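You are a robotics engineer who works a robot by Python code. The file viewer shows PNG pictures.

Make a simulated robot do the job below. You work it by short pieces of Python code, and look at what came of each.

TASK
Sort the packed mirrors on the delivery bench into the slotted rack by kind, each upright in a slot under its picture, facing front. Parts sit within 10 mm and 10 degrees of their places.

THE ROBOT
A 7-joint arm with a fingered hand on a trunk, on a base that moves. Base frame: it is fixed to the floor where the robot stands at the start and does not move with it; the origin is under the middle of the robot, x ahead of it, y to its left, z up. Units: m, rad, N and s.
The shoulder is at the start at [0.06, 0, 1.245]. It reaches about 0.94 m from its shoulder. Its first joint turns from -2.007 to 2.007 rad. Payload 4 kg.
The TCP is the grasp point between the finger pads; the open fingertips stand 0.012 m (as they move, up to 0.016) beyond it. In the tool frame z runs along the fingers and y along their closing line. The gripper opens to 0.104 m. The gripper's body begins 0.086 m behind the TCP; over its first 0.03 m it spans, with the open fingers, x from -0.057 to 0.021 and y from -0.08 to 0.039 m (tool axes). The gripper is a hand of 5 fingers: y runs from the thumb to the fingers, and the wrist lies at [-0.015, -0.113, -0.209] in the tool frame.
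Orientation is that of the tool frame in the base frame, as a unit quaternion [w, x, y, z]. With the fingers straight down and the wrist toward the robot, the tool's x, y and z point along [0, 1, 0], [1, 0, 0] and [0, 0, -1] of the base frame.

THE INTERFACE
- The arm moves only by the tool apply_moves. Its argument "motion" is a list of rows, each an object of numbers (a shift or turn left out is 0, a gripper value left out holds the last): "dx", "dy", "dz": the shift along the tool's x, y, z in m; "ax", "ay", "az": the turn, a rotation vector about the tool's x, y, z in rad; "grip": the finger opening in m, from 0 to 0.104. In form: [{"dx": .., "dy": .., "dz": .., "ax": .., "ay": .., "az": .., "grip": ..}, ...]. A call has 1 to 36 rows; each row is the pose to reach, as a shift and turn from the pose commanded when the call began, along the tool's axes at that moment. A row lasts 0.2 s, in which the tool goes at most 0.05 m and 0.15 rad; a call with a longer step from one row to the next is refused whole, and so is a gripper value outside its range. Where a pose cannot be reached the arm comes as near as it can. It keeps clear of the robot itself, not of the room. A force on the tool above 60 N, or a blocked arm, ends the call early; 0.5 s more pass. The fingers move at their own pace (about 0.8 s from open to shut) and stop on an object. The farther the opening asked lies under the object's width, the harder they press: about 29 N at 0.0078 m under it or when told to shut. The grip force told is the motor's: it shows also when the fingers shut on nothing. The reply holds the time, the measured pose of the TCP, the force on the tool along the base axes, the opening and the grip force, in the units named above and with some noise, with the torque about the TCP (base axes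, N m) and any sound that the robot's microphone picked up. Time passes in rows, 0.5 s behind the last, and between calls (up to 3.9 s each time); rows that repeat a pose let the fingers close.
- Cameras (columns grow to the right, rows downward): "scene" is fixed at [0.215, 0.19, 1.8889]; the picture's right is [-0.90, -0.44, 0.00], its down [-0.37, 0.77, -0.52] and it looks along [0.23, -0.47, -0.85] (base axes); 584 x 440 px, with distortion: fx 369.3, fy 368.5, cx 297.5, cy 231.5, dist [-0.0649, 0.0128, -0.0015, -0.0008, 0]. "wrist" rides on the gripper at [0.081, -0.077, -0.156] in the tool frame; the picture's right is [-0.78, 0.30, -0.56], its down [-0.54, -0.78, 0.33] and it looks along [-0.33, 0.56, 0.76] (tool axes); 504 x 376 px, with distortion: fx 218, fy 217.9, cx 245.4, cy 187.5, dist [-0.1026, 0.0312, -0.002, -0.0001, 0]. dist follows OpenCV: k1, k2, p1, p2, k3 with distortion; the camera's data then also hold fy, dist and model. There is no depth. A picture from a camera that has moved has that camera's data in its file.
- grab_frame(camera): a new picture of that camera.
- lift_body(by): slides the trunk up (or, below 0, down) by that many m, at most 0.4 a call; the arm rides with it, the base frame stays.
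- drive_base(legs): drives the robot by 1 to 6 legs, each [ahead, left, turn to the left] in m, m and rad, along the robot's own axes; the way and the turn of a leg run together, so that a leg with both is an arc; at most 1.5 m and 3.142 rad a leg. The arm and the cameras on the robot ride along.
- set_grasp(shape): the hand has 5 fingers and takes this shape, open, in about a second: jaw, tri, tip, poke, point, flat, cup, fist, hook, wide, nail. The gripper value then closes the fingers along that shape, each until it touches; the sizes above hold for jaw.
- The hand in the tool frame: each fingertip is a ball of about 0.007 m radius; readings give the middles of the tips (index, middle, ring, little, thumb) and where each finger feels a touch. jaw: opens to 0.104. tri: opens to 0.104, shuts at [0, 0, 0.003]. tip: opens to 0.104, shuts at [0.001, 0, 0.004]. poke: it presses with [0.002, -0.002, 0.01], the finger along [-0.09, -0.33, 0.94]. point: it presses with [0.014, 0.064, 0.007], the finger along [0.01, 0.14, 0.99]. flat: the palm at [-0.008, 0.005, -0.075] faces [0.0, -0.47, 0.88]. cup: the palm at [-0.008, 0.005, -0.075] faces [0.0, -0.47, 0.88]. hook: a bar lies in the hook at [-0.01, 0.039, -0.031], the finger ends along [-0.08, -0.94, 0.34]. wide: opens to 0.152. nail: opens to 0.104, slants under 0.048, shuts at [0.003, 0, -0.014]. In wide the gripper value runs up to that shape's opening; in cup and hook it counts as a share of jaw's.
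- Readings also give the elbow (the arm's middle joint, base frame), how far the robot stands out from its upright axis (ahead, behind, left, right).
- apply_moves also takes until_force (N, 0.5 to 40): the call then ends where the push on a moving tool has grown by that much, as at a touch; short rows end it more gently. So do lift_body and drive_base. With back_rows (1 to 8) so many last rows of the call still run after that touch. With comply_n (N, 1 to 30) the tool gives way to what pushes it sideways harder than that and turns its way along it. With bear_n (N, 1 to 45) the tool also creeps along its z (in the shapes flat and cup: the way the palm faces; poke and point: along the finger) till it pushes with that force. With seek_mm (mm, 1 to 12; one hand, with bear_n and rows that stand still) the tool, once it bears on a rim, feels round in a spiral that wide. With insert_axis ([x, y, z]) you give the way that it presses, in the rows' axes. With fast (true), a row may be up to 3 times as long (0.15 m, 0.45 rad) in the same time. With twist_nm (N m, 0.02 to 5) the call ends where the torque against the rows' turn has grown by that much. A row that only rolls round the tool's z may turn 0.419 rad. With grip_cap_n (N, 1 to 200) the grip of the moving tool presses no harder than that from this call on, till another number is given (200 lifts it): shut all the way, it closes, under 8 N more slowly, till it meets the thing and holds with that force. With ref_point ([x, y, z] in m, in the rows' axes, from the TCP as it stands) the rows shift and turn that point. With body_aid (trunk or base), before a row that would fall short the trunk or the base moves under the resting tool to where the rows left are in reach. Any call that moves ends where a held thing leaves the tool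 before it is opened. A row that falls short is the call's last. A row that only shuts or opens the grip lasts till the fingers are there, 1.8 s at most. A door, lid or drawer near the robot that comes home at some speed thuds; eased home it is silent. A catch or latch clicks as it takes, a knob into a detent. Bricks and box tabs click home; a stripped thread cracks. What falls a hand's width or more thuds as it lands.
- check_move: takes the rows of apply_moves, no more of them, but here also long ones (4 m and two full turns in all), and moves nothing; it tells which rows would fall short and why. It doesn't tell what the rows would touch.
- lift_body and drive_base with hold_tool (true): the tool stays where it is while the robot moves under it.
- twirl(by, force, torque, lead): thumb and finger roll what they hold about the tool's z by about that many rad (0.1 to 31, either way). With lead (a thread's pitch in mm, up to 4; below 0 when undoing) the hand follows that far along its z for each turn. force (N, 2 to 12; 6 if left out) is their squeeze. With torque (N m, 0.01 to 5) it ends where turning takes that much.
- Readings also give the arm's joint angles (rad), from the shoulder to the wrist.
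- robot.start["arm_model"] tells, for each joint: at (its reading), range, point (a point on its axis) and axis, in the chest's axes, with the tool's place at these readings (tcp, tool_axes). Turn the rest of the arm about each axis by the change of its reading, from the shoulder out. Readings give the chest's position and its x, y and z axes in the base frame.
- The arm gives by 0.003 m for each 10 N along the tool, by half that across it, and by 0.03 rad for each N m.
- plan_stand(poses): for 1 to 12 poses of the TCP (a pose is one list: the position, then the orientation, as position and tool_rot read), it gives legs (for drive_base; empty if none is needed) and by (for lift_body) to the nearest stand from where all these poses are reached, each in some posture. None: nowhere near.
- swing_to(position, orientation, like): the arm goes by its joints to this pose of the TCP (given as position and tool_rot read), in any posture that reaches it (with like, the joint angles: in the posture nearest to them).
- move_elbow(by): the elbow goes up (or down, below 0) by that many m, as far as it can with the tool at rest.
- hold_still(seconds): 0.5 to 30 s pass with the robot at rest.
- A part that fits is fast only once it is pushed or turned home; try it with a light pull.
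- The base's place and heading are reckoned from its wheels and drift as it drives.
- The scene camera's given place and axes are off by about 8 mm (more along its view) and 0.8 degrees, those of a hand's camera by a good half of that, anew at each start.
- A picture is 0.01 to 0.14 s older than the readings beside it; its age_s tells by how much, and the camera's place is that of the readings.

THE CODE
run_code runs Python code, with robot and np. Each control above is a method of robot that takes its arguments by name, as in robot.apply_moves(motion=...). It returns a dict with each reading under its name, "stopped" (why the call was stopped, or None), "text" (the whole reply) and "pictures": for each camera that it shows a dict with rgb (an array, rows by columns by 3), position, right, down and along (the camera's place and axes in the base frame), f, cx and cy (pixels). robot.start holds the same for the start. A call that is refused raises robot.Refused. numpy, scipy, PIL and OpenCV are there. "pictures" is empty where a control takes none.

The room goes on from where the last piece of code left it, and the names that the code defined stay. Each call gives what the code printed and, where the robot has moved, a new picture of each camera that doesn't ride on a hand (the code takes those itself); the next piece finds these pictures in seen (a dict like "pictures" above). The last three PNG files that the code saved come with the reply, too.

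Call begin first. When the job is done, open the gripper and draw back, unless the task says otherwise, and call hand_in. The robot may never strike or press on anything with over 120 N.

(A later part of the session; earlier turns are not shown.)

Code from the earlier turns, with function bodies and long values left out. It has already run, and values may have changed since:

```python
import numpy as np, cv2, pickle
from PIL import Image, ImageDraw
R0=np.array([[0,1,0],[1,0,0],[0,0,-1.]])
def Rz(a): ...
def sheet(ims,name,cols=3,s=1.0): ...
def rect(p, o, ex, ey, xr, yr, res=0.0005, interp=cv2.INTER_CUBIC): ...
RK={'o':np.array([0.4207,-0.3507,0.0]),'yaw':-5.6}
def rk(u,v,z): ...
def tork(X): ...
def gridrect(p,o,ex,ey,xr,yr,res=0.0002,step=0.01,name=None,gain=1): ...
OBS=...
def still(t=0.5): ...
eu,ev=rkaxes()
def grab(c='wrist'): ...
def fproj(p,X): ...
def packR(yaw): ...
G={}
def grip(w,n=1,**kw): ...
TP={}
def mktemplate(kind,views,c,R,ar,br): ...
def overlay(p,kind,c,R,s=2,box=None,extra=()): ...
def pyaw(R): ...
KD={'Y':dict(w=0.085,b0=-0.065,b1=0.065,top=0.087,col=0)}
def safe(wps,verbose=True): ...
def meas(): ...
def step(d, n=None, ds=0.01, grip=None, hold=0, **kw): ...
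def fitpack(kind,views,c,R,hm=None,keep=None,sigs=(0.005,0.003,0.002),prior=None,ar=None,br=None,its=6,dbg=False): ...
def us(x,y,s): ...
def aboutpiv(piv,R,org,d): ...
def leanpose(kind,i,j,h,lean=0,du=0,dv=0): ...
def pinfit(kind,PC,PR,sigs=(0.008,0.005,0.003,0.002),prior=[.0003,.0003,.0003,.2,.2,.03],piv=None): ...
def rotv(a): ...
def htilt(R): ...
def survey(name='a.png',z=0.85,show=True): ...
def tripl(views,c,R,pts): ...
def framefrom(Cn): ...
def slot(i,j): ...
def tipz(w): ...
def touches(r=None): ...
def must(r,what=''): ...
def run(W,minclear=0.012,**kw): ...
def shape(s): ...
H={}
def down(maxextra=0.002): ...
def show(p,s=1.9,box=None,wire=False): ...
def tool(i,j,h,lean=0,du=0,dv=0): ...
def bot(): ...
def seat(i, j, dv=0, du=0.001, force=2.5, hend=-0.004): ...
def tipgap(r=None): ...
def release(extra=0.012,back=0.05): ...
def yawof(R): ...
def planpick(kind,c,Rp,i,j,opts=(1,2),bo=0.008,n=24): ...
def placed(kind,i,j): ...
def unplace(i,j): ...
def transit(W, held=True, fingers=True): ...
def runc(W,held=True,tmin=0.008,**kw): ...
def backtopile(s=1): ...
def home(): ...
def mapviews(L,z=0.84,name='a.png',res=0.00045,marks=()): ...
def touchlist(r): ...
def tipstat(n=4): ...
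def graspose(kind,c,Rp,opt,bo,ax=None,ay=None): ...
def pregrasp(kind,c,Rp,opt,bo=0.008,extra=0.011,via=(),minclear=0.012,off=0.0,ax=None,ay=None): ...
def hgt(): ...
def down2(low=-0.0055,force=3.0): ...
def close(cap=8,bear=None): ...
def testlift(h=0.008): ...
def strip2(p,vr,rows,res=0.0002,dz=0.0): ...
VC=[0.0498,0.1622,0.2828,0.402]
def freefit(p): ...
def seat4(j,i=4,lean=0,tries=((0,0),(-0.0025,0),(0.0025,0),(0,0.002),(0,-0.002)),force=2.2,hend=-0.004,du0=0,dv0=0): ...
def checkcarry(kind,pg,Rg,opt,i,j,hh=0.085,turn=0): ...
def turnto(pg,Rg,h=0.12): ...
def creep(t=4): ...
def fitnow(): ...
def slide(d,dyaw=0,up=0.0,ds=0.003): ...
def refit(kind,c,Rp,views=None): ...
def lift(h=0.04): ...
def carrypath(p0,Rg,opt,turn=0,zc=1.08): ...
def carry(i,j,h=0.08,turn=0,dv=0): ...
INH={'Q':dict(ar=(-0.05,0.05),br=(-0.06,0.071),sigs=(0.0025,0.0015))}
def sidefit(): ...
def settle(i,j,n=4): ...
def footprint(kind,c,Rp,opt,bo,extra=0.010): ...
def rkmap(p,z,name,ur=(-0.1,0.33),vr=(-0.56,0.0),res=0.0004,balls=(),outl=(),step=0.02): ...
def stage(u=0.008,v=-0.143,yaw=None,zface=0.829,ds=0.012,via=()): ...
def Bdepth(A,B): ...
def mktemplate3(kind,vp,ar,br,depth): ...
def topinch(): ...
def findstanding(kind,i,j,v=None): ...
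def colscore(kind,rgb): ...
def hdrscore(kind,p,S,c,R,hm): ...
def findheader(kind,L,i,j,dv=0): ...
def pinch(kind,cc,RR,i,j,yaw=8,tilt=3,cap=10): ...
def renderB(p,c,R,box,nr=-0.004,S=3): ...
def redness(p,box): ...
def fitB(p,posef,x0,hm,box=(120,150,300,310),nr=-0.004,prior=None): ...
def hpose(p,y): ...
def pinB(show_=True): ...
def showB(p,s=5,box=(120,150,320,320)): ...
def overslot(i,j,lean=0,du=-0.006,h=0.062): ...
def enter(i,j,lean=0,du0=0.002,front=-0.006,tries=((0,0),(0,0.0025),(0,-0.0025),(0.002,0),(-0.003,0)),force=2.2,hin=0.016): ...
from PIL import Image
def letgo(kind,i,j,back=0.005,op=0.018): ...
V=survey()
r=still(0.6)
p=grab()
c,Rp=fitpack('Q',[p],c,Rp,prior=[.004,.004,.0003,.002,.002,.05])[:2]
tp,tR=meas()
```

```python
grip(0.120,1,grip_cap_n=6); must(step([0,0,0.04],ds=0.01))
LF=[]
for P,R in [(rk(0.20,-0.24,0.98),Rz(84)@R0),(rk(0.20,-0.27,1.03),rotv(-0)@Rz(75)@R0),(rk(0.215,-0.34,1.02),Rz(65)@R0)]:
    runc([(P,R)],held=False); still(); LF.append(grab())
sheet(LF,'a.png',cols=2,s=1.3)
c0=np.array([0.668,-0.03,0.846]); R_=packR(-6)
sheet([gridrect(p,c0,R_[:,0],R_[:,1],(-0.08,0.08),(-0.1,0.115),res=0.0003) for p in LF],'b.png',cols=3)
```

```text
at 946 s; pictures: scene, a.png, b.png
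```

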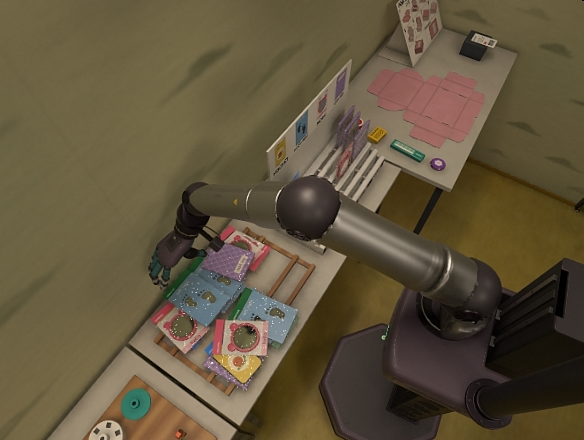

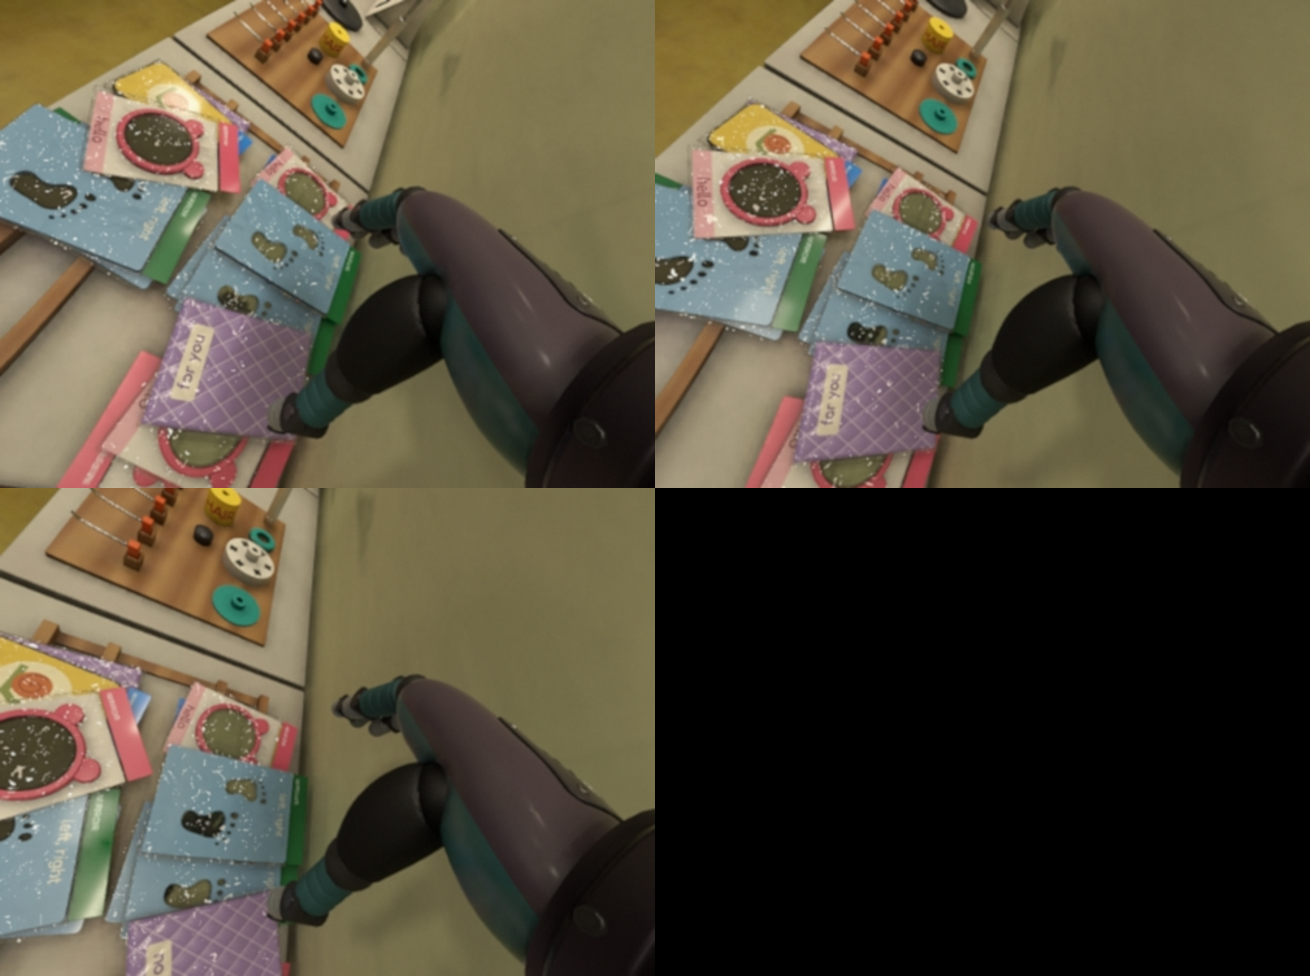

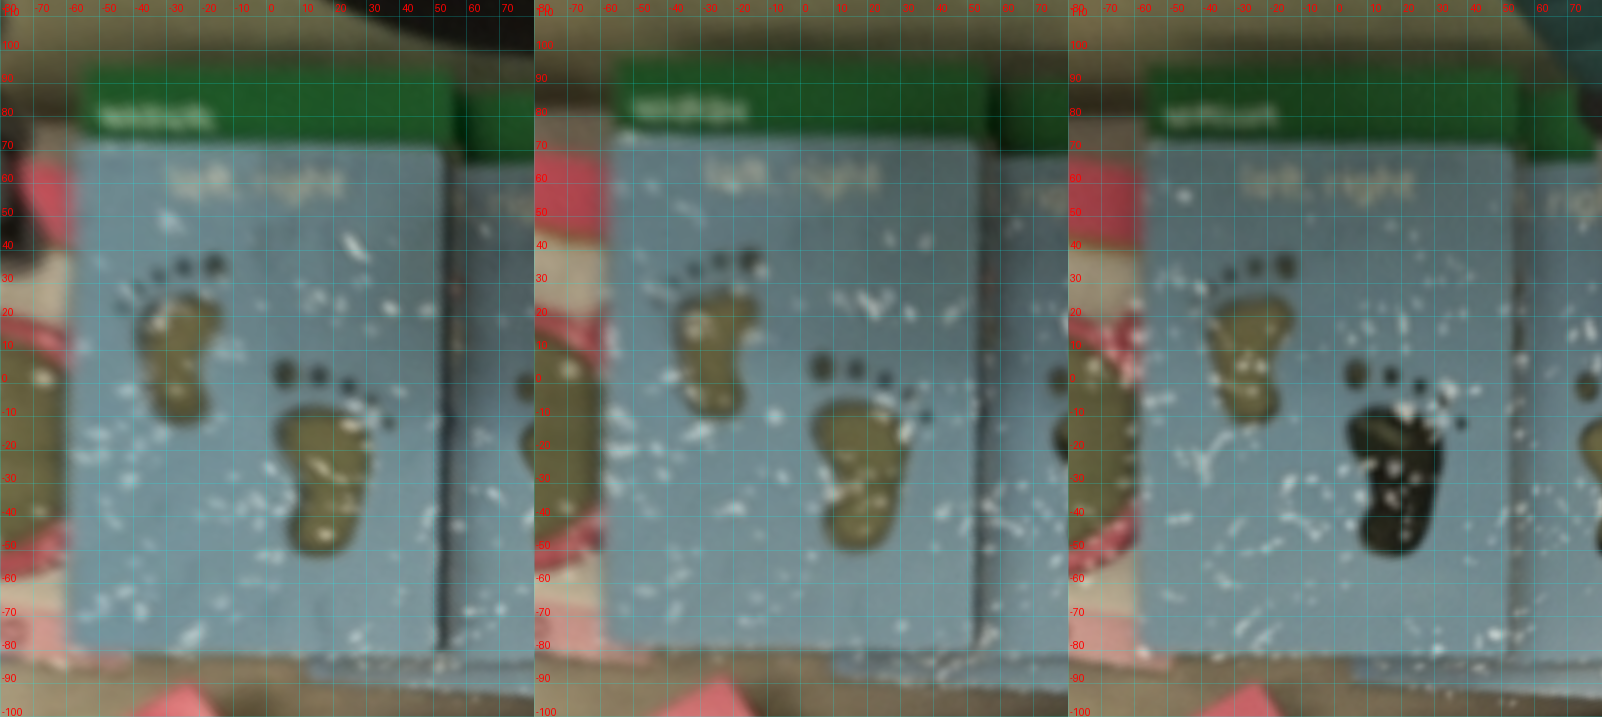

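```python
KD['F']=dict(w=0.112,b0=-0.0775,b1=0.0775,top=0.100,col=1,t=0.0085,org=(0,0.089,-0.00425))
RF=packR(-6.5); cF=c0+R_@[-0.003,-0.0045,0]
mktemplate('F',[LF[2]],cF,RF,(-.07,.07),(-.095,.11)); TP['F'].update(far=(-0.054,0.054),fbr=(-0.075,0.092))
a=rect(LF[2],cF,RF[:,0],RF[:,1],(-.07,.07),(-.095,.11),0.0004)[0]; print(TP['F']['im'].shape,a.shape,TP['F']['im'].dtype,np.abs(TP['F']['im']-a).mean())
ims=[]
for p in LF+[V[1]]:
    cc,RR,q=fitpack('F',[p],cF,RF,prior=[.004,.004,.0003,.002,.002,.05]); print(RF.T@(cc-cF),pyaw(RR),q)
    ims.append(rect(p,cc,RR[:,0],RR[:,1],(-.07,.07),(-.095,.11),0.0004)[0])
med=np.median(np.stack([ims[0],ims[1],ims[2]]).astype(np.float32),0)
sheet([Image.fromarray(np.uint8(i)) for i in ims+[med]],'a.png',cols=5)
print(TP['B']['mask'](np.array([0.,0.04]),np.array([0.,0.0])), INH)
```

```text
(513, 350, 3) (513, 350, 3) uint8 13.414920634920636
[-0.0011  0.     -0.0001] -6.549805219712925 [0.75]
[-0.0002  0.0019  0.    ] -6.754882369969284 [0.75]
[-0.  0. -0.] -6.500064766155991 [0.99]
[-0.0021  0.     -0.    ] -6.456324943795616 [0.78]
[False  True] {'Q': {'ar': (-0.05, 0.05), 'br': (-0.06, 0.071), 'sigs': (0.0025, 0.0015)}}
at 946 s; pictures: a.png
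```

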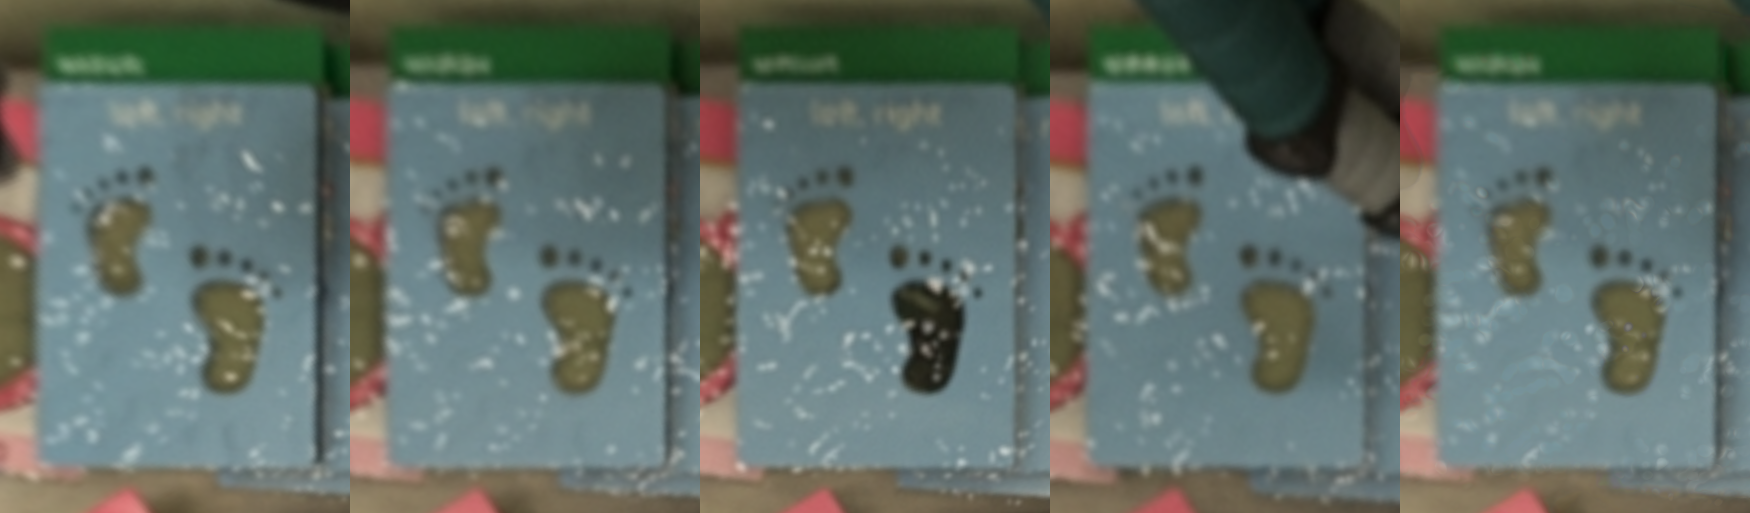

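```python
ims=[]; fits=[]
for p in LF+[V[1]]:
    cc,RR,q=fitpack('F',[p],cF,RF,prior=[.004,.004,.0003,.002,.002,.05]); fits.append((cc+RR@[0.0012,0,0],Rz(-0.9)@RR))
for p,(cc,RR) in zip(LF,fits): ims.append(rect(p,cc,RR[:,0],RR[:,1],(-.07,.07),(-.095,.11),0.0004)[0].astype(np.float32))
ims=[i*np.median(ims[0][100:450,60:290],axis=(0,1))/np.median(i[100:450,60:290],axis=(0,1)) for i in ims]
mn=np.minimum(ims[0],ims[1]); m3=np.minimum(mn,ims[2]); m3[270:400,180:280]=mn[270:400,180:280]
TP['F']['im']=np.uint8(np.clip(cv2.GaussianBlur(m3,(0,0),1.0),0,255))
cF,RF,q=fitpack('F',LF,*fits[2],prior=[.004,.004,.0003,.002,.002,.05]); print(tork(cF),pyaw(RF),q); G['F1']=(cF,packR(pyaw(RF)))
r3=fitpack('B',[LF[2],V[0],V[1]],rk(0.2,-0.44,0.8375),packR(-14),ar=(-0.052,0.03),prior=[.004,.004,.0005,.002,.002,.05]); print('B3',tork(r3[0]),pyaw(r3[1]),r3[2])
r4=fitpack('F',[V[1],V[2]],rk(0.205,-0.285,0.8375),packR(-4),ar=(0.0,0.04),br=(-0.07,0.02),prior=[.004,.004,.0005,.002,.002,.05]); print('F3a',tork(r4[0]),pyaw(r4[1]),r4[2])
r5=fitpack('F',V,rk(0.01,-0.285,0.8375),packR(1),ar=(-0.02,0.054),prior=[.004,.004,.0005,.002,.002,.05]); print('F2a',tork(r5[0]),pyaw(r5[1]),r5[2])
G['B3']=r3[:2]; G['F3a']=r4[:2]; G['F2a']=r5[:2]
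Image.fromarray(TP['F']['im']).save('b.png')
rkmap(LF[2],0.842,'a.png',ur=(0.05,0.33),vr=(-0.54,-0.18),res=0.0003,balls=footprint('F',cF,RF,1,0.0),outl=[('F',cF,RF),('B',*G['B3']),('F',*G['F3a']),('F',*G['F2a'])])
```

```text
[ 0.2101 -0.3476  0.8464] -7.57052927419975 [0.9  0.81 0.83]
B3 [ 0.1994 -0.4408  0.8381] -14.84164297058808 [0.65 0.62 0.66]
F3a [ 0.2072 -0.2792  0.8376] -5.522265078415325 [0.66 0.64]
F2a [ 0.0064 -0.2826  0.8374] 1.2300363721935414 [0.81 0.71 0.74]
at 946 s; pictures: b.png, a.png
```

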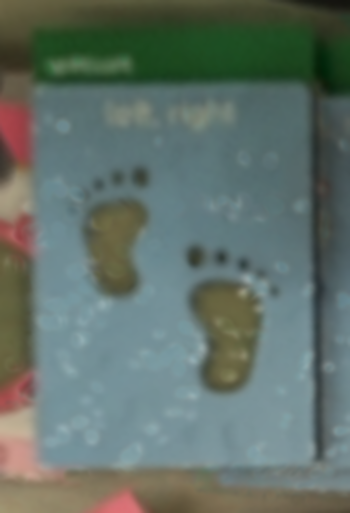

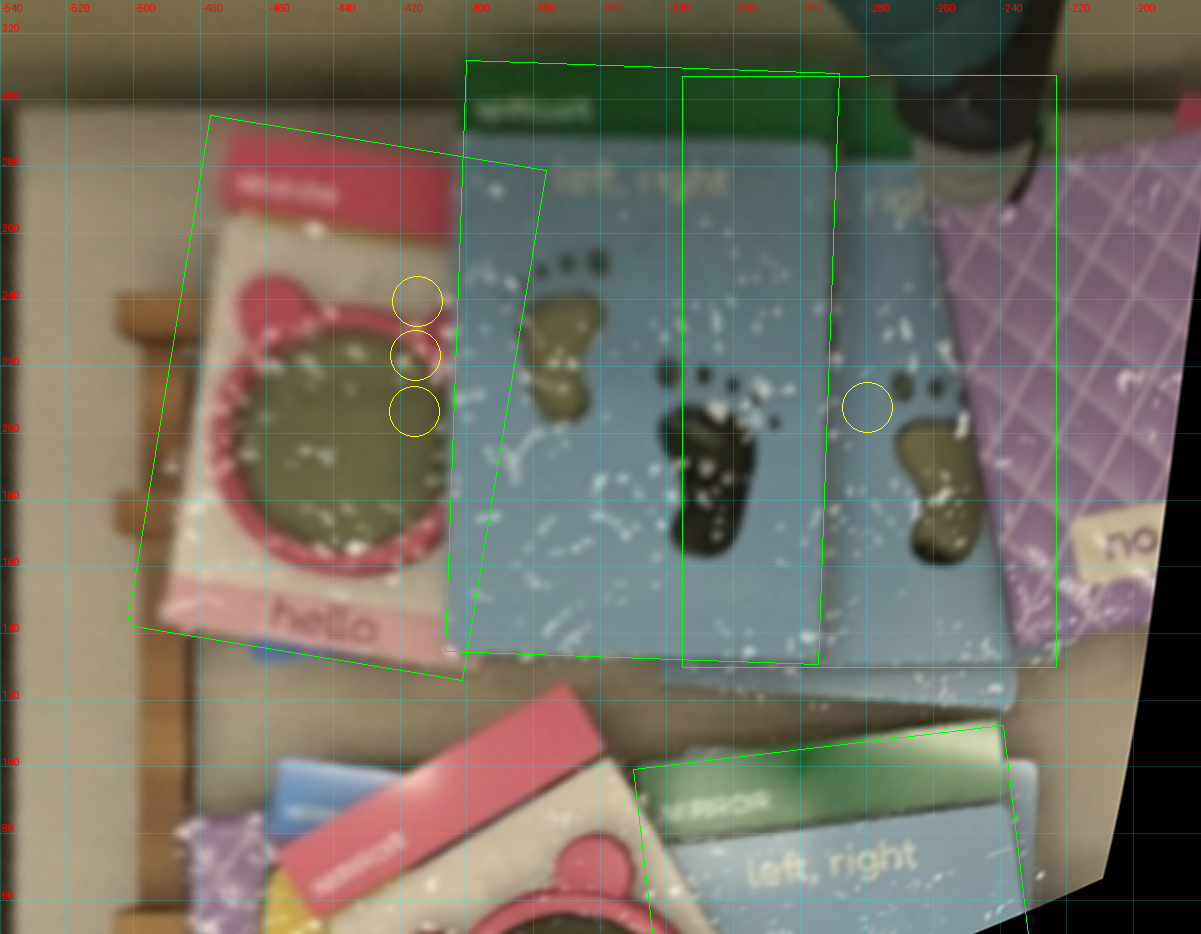

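```python
def cage(kind,c,Rp,opt,bo,cap=2.0,up=0.0015,extra=0.010):
    pregrasp(kind,c,Rp,opt,bo,extra=extra,ax=0,ay=3); down2(low=-0.004,force=1.8)
    step([0,0,up],n=2); r=grip(KD[kind]['w']-0.012,1,grip_cap_n=cap); r=still(0.5); print('caged h',round(hgt(),4),r['grip_force'],r['mean force']); tipstat(2)
    F=r['mean force'][2]
    if F>2.2: step([0,0,0.0007]); print('h',hgt()); tipstat(2)
c,Rp=G['F1']; pg,Rg=graspose('F',c,Rp,1,-0.005); turnto(pg,Rg)
c,Rp=refit('F',c,Rp)[:2]; print(tork(c),pyaw(Rp))
cage('F',c,Rp,1,-0.005)
p=grab(); overlay(p,'F',c,Rp).save('a.png')
```

```text
q [-0.168  1.274 -0.284  0.915 -2.065 -1.143  1.243]
refit [0.0003 0.0001 0.    ] -7.3 [0.82]
[ 0.2103 -0.3478  0.8464] -7.29865435312693
  q [-0.17  1.32 -0.29  0.88 -2.07 -1.13  1.24] m 0.79 e 0.000 jump 0.05 (0.051, 'wall', 18) elb [-0.06 -0.23  1.35]
  q [-0.14  1.56 -0.26  0.7  -2.04 -1.07  1.21] m 0.67 e 0.000 jump 0.07 (0.051, 'wall', 18) elb [-0.05 -0.23  1.27]
gap 0.1222
down: h -0.0030 free no touch [0.2, 0.2, -0.6]
caged h -0.0019 1.6 [-0.46, 0.21, 2.61]
  tips: i ctr 1.0 touch 0.6 (dy -5.4); m ctr 1.2 touch 7.8 (dy 3.1); r ctr -1.5 touch -1.4 (dy -4.7); t ctr -0.3 touch -0.8 (dy 6.1) F [-0.1 -0.2  3.4] gap 0.1122
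h -0.0018526503972496888
  tips: i ctr 1.0 touch 1.1 (dy -6.1); m ctr 0.6 touch 9.1 (dy 3.0); r ctr -1.5 touch -1.6 (dy -5.2); t ctr -0.3 touch 0.2 (dy 5.0) F [ 0.2 -0.4  1.7] gap 0.1113
at 959 s; pictures: scene, a.png
```

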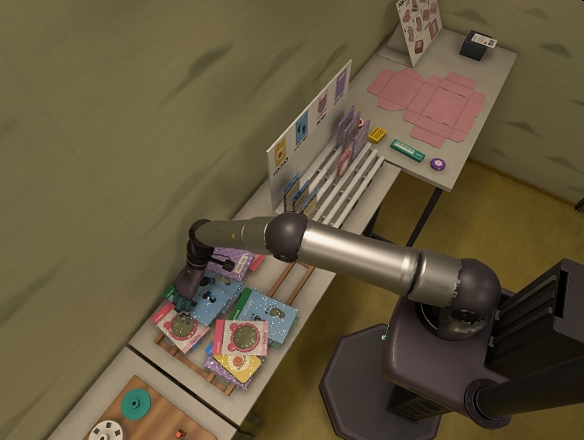

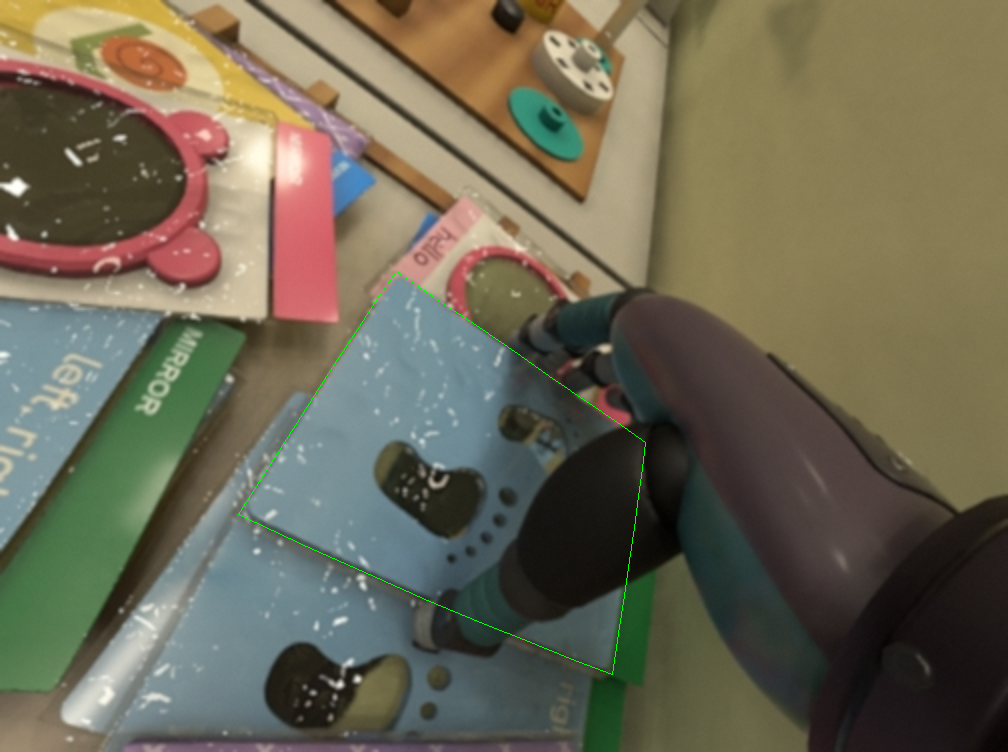

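```python
step([0,0,0.001]); tipstat(2); print(hgt())
slide(-ev*0.04+eu*0.001,0,ds=0.003); tipstat(2)
p=grab(); cc,RR,q=fitpack('F',[p],H['c'],H['Rp'],prior=[.004,.004,.0005,.002,.002,.05]); print(tork(H['c']),tork(cc),pyaw(RR),q)
overlay(p,'F',cc,RR).save('a.png'); overlay(p,'B',*G['B3']).save('b.png')
```

```text
tips: i ctr 1.0 touch 1.2 (dy -5.4); m ctr 0.6 touch 8.8 (dy 3.4); r ctr -1.5 touch -1.2 (dy -4.8); t ctr -0.3 touch -0.2 (dy 5.5) F [ 0.9 -0.3  1. ] gap 0.1113
-0.0009782015131885036
slide None [0.2, -0.7, 0.9]
  tips: i ctr -0.6 touch 0.9 (dy -6.0); m ctr 1.6 touch 9.1 (dy 2.5); r ctr 0.8 touch 0.1 (dy -4.1); t ctr 0.5 touch -0.2 (dy 6.5) F [-0.4  0.6  0.4] gap 0.1119
[ 0.2113 -0.3878  0.8464] [ 0.2114 -0.3849  0.8467] -8.482462930321127 [0.79]
at 964 s; pictures: scene, a.png, b.png
```

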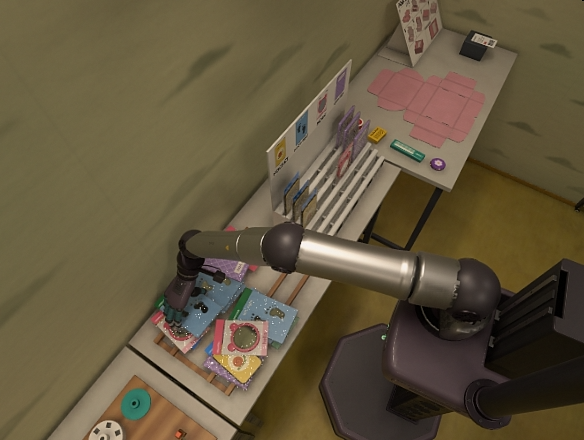

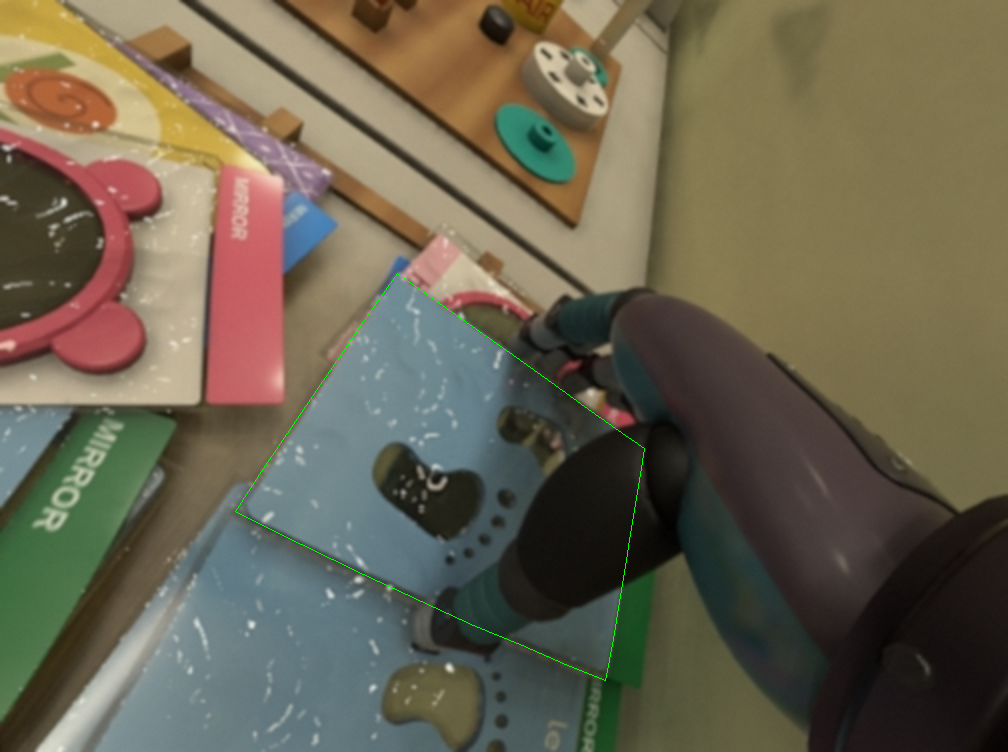

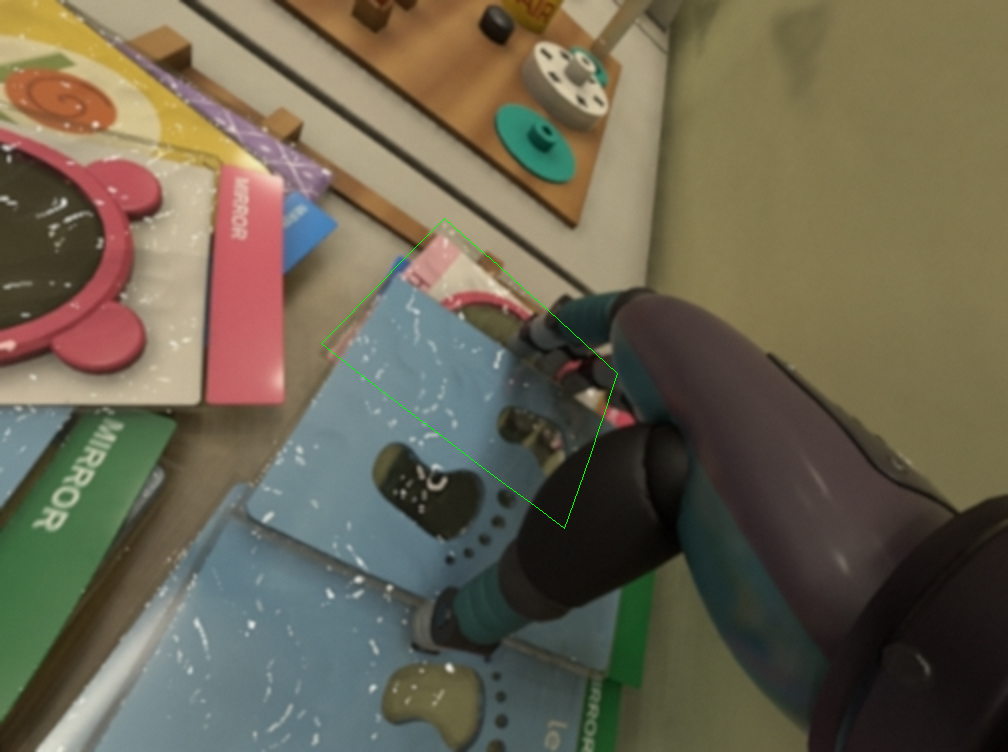

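```python
slide(-ev*0.058,0,ds=0.003); tipstat(2)
grip(0.122,1,grip_cap_n=6); step([0,0,0.012],ds=0.006); still()
p=grab(); c,Rp,q=fitpack('F',[p],H['c'],H['Rp'],prior=[.004,.004,.0005,.002,.002,.05]); print(tork(H['c']),tork(c),pyaw(Rp),q)
c=np.r_[c[:2],0.8462]; Rp=packR(pyaw(Rp))
overlay(p,'F',c,Rp).save('a.png')
rkmap(p,0.842,'b.png',ur=(0.05,0.33),vr=(-0.54,-0.3),res=0.0003,balls=footprint('F',c,Rp,1,-0.005),outl=[('F',c,Rp),('B',*G['B3'])])
```

```text
slide None [0.3, 0.4, 0.5]
  tips: i ctr 0.2 touch 0.1 (dy -5.3); r ctr -1.1 touch -1.1 (dy -6.9); t ctr 0.3 touch 0.6 (dy 7.3) F [-0.2  0.1  0.8] gap 0.1123
[ 0.2113 -0.4458  0.8464] [ 0.2108 -0.4427  0.8465] -8.609429455831782 [0.77]
at 972 s; pictures: scene, a.png, b.png
```

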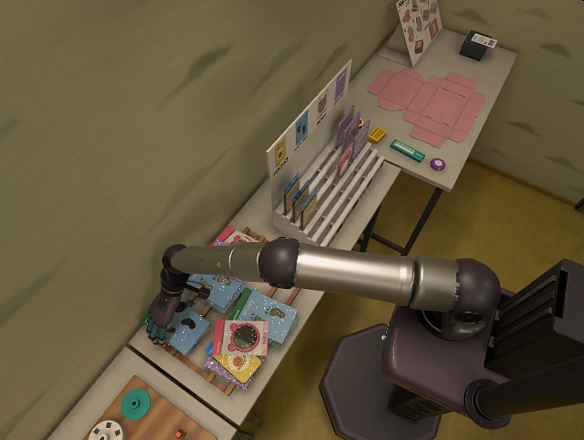

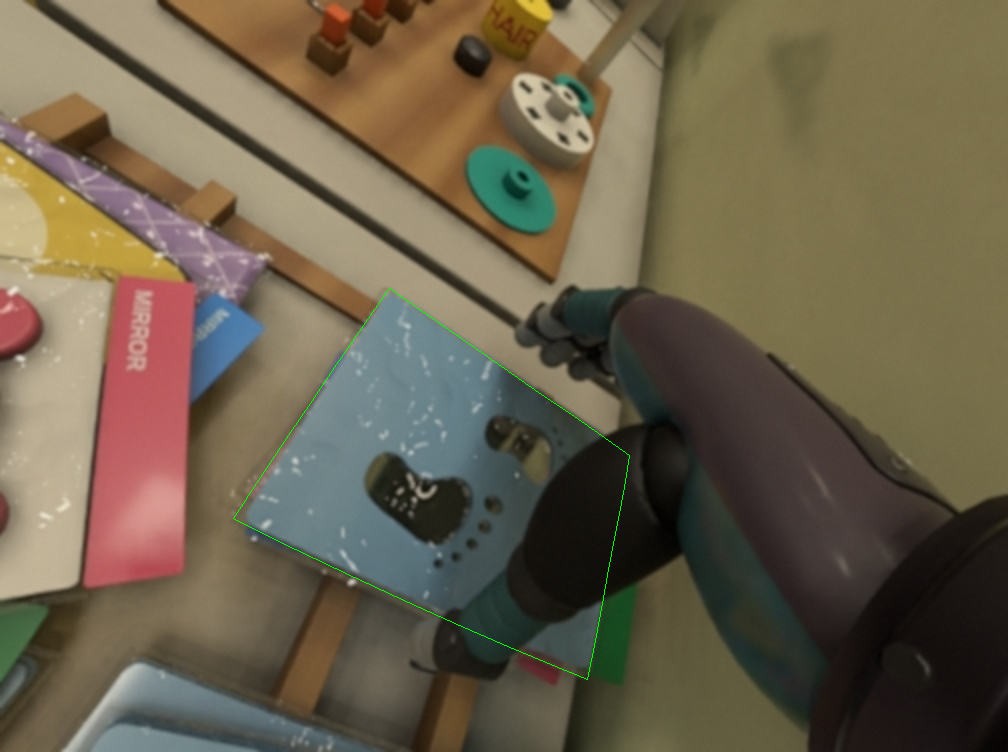

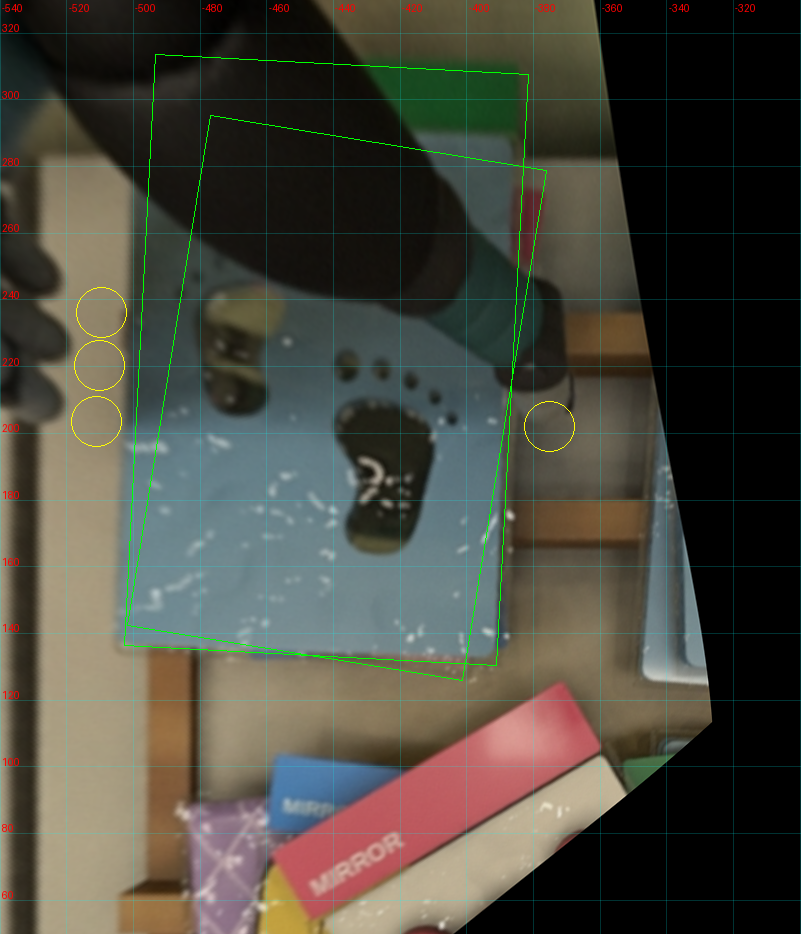

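```python
pg,Rg=graspose('F',c,Rp,1,-0.005); checkcarry('F',pg,Rg,1,0,1)
pregrasp('F',c,Rp,1,-0.005,extra=0.010,ax=-0.8,ay=3); down2(low=-0.006,force=2.3); close(6); testlift(0.012)
p=grab(); tp,tR=meas(); overlay(p,'F',tp+tR@H['HC'],tR@H['HR']).save('a.png')
```

```text
carry: every row is in reach margin 0.26 clear []
  q [-0.3   1.37 -0.29  0.76 -2.04 -1.07  1.42] m 0.60 e 0.000 jump 0.06 (0.054, 'wall', 18) elb [-0.07 -0.28  1.33]
  q [-0.27  1.62 -0.27  0.55 -2.02 -1.02  1.4 ] m 0.51 e 0.000 jump 0.07 (0.054, 'wall', 18) elb [-0.06 -0.27  1.24]
gap 0.1225
down: h -0.0067 free no touch [0.1, 0.6, -0.5]
closed h -0.0041 5.7 [-0.01, -0.26, 3.44] None
  tips: i ctr 1.6 touch -2.4 (dy -6.6); m ctr 2.9 touch 3.4 (dy -6.9); r ctr 0.6 touch -1.6 (dy -5.8); t ctr 0.3 touch -4.1 (dy 7.2) F [-0.1  0.4  3.6] gap 0.1133
  tips: i ctr 2.2 touch -1.2 (dy -6.0); m ctr 2.9 touch 3.2 (dy -6.5); r ctr 0.6 touch -2.1 (dy -5.9); t ctr 0.1 touch -3.6 (dy 6.2) F [-0.2  0.5 -0.8] gap 0.1119
  tips: i ctr 1.1 touch -1.2 (dy -6.3); m ctr 2.9 touch 3.1 (dy -5.6); r ctr 0.3 touch -1.6 (dy -6.3); t ctr -0.0 touch -3.9 (dy 6.6) F [ 0.1 -0.3 -0.7] gap 0.1117
at 990 s; pictures: scene, a.png
```

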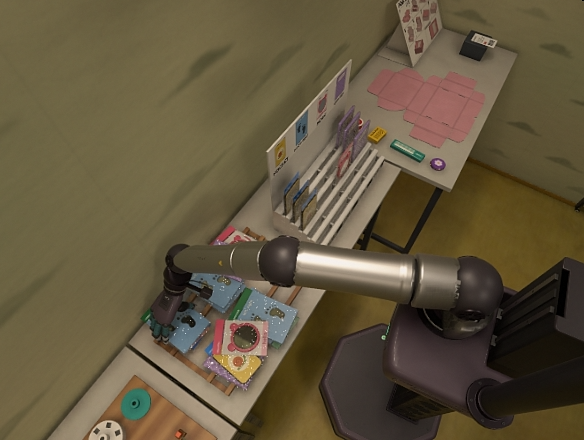

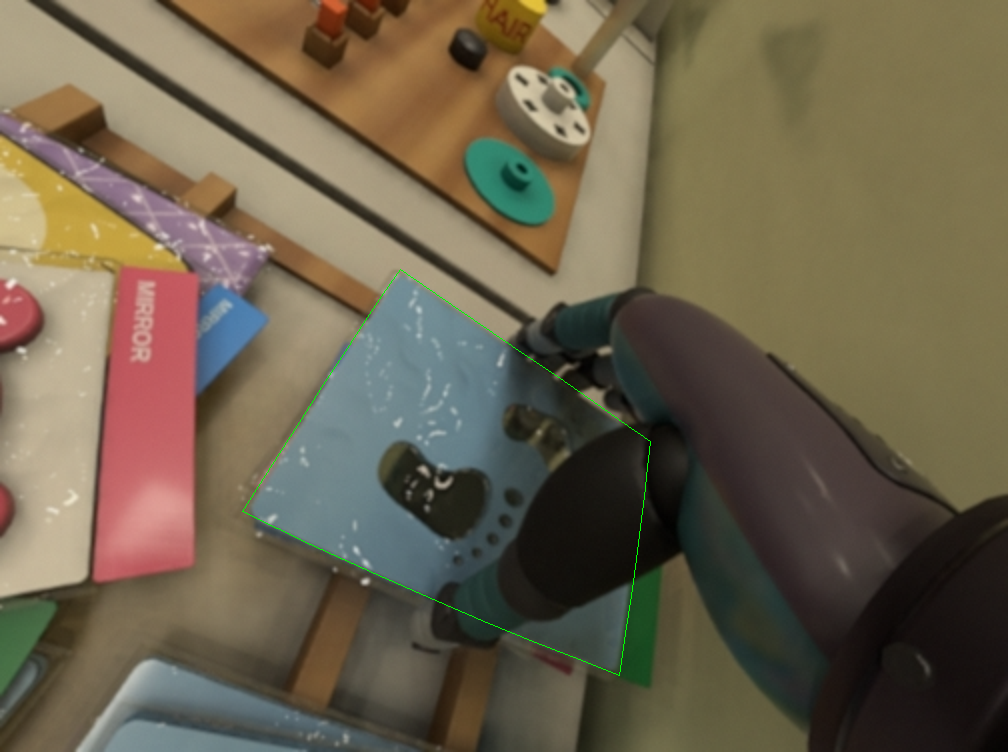

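```python
lift(); p=carry(0,1); tp,tR=meas(); overlay(p,'F',tp+tR@H['HC'],tR@H['HR']).save('a.png'); print(bot()-slot(0,1))
```

```text
inhand [-0.0055  0.     -0.0043] -> [-0.0049 -0.0019 -0.0048] rot [-0.6  0.4 -0.3] [0.8]
touch: [[0.006, 0.0564, -0.0022], [-0.0109, 0.0559, 0.0033], [-0.0282, 0.0564, -0.0017], -, [0.0012, -0.0568, -0.0038]] [-0.2, -0.6, -1.4]
inhand [-0.0055  0.     -0.0043] -> [-0.0052 -0.003  -0.0035] rot [ 3.7 -0.2  0.1] [0.72]
  tips: i ctr 1.9 touch 1.9 (dy -4.3); m ctr 3.1 touch 3.1 (dy -5.8); r ctr -1.1 touch -1.9 (dy -5.9); t ctr -0.4 touch -2.9 (dy 6.1) F [ 0.5  0.4 -1.2] gap 0.1099
[0.0005 0.0043 0.0809]
at 1003 s; pictures: scene, a.png
```

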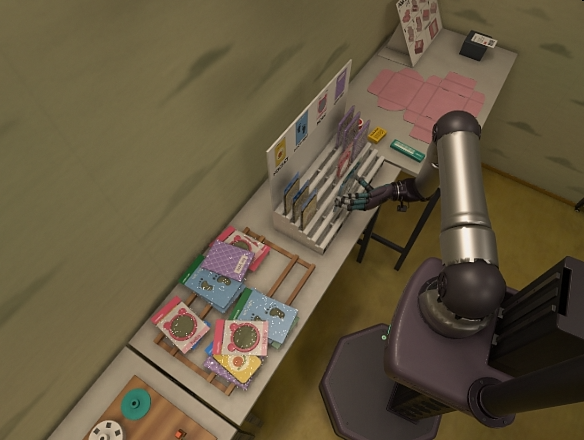

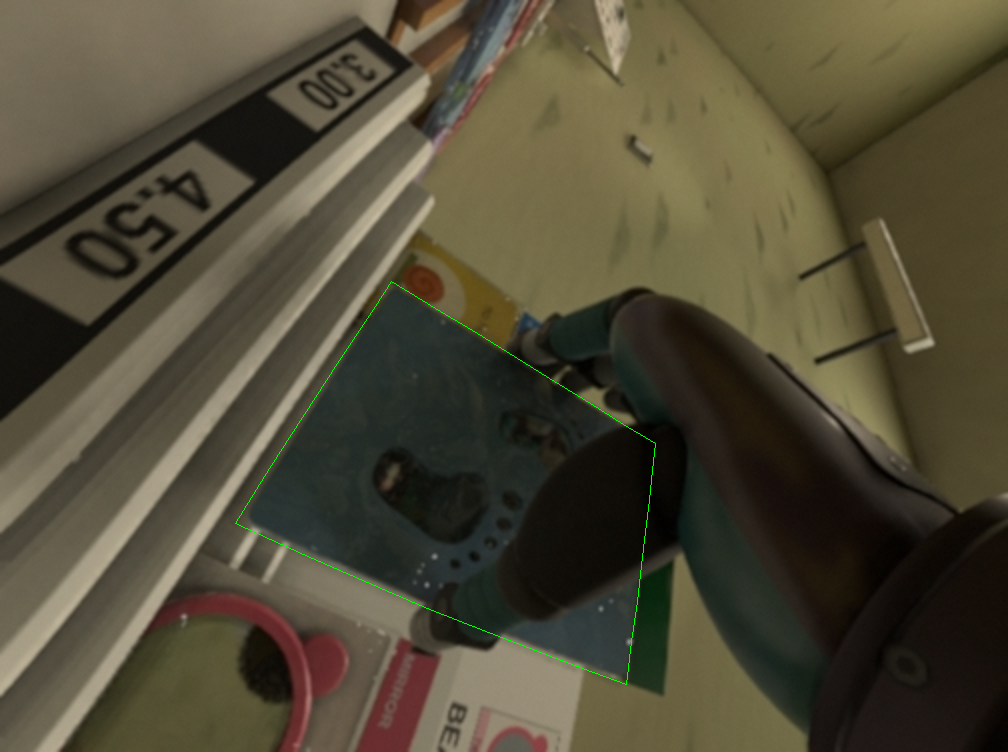

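```python
h=seat(0,1); print(h); p=grab(); tp,tR=meas(); overlay(p,'F',tp+tR@H['HC'],tR@H['HR']).save('a.png')
```

```text
at mouth [ 0.0017 -0.0018  0.0382]
seat [ 0.0005 -0.0014  0.0008] stopped [-0.38, -0.8, -0.36] touch: [[0.0053, 0.0544, 0.001], [-0.0112, 0.0549, 0.0031], [-0.027, 0.0552, -0.0015], -, [0.0, -0.0572, -0.0012]]
0.0007601334581934793
at 1015 s; pictures: scene, a.png
```

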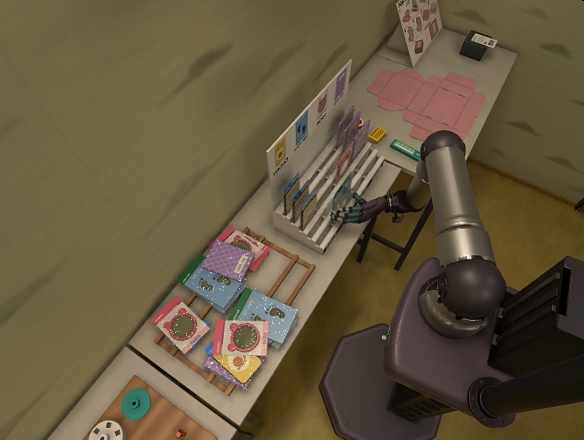

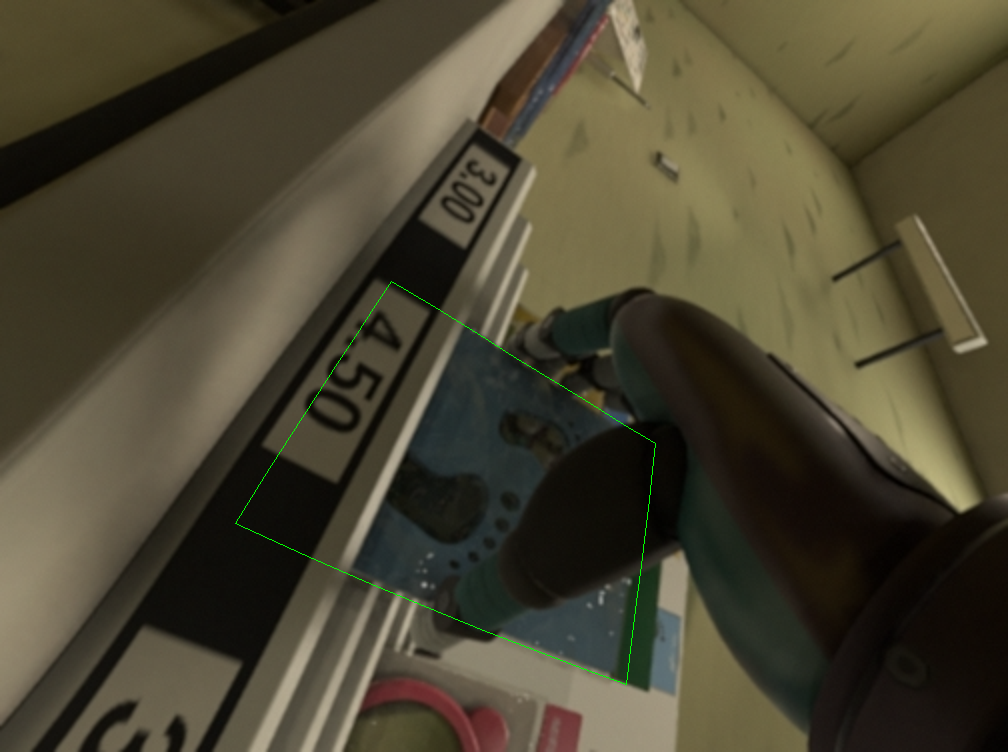

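```python
H['vtemp']=bot()[1]; release(back=0.04); placed('F',0,1)
topinch(); cc,RR,L=findstanding('F',0,1,H['vtemp']); cs,Rs=cc,RR
cc,RR=findheader('F',L,0,1,H['vtemp']-VC[1])
def hdrov(p,kind,c,R,s=2):
    k=KD[kind]; w=k['w']/2; im=overlay(p,kind,c,R,s); d=ImageDraw.Draw(im)
    X=np.array([c+R@[a,b,-0.00425] for a,b in [(-w,k['b1']),(-w,k['top']),(w,k['top']),(w,k['b1'])]]); u,v=fproj(p,X)
    d.line([((a+.5)*s,(b+.5)*s) for a,b in zip(u,v)],fill=(255,255,0)); return im
sheet([hdrov(p,'F',cc,RR) for p in L],'a.png',cols=2,s=0.9)
```

```text
open 0.1251 no touch
standing: pivot [0.0047 0.1601 0.9805] rot [-3.8 -0.5 -0.1] [0.62 0.64]
header: lean 0.2 dv -0.0014 dz 0.0019 score 0.39 pivot [-0.0005  0.1608  0.9819]
at 1031 s; pictures: scene, a.png
```

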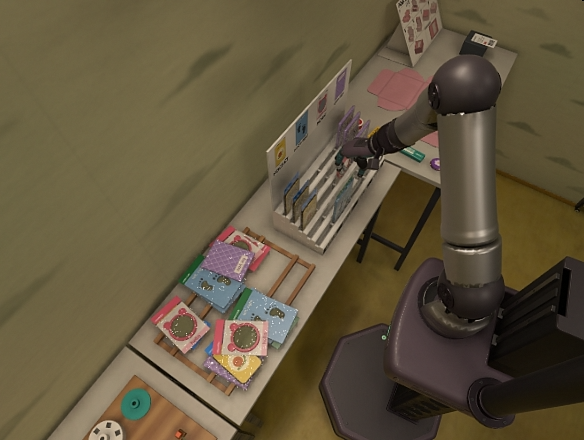

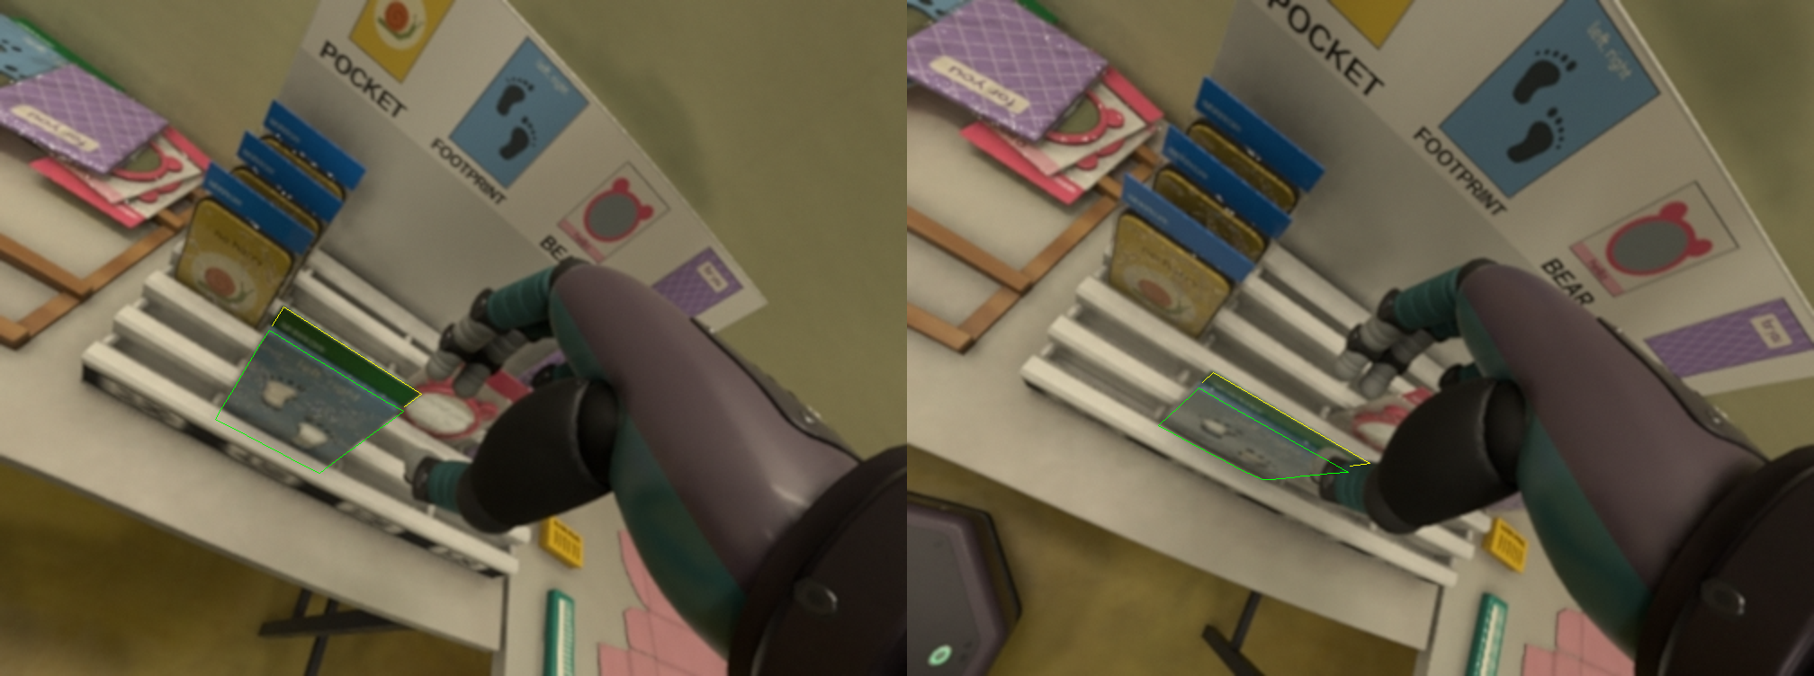

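```python
pinch('F',cc,RR,0,1)
HC,HR,p=pinfit('F',H['HC'],H['HR'])
a=hdrov(p,'F',p['tp']+p['tR']@HC,p['tR']@HR,3).crop((250,400,1050,1000)); b=hdrov(p,'F',p['tp']+p['tR']@H['HC'],p['tR']@H['HR'],3).crop((250,400,1050,1000))
sheet([a,b],'a.png',cols=2)
```

```text
pinched 0.0 9.4 [-0.08, -0.04, 0.37] touch: [[0.0082, 0.0024, 0.0039], [-0.0079, -0.0004, 0.0016], -, -, [-0.0007, -0.0015, 0.0034]]
piv [-0.0013  0.0005  0.0046]
out [-0.28, -0.02, -0.73] touch: [[0.0085, 0.0006, 0.0038], [-0.0095, 0.0001, 0.0017], -, -, [0.0002, -0.0007, 0.0034]]
pinfit dpiv [-0.0001  0.0004 -0.0002] rot [ 0.1  1.7 -1.6] [0.72] bottom [-0.0004  0.157   0.8741] vs upright [ 0.   1.8 -1.6]
at 1044 s; pictures: scene, a.png
```

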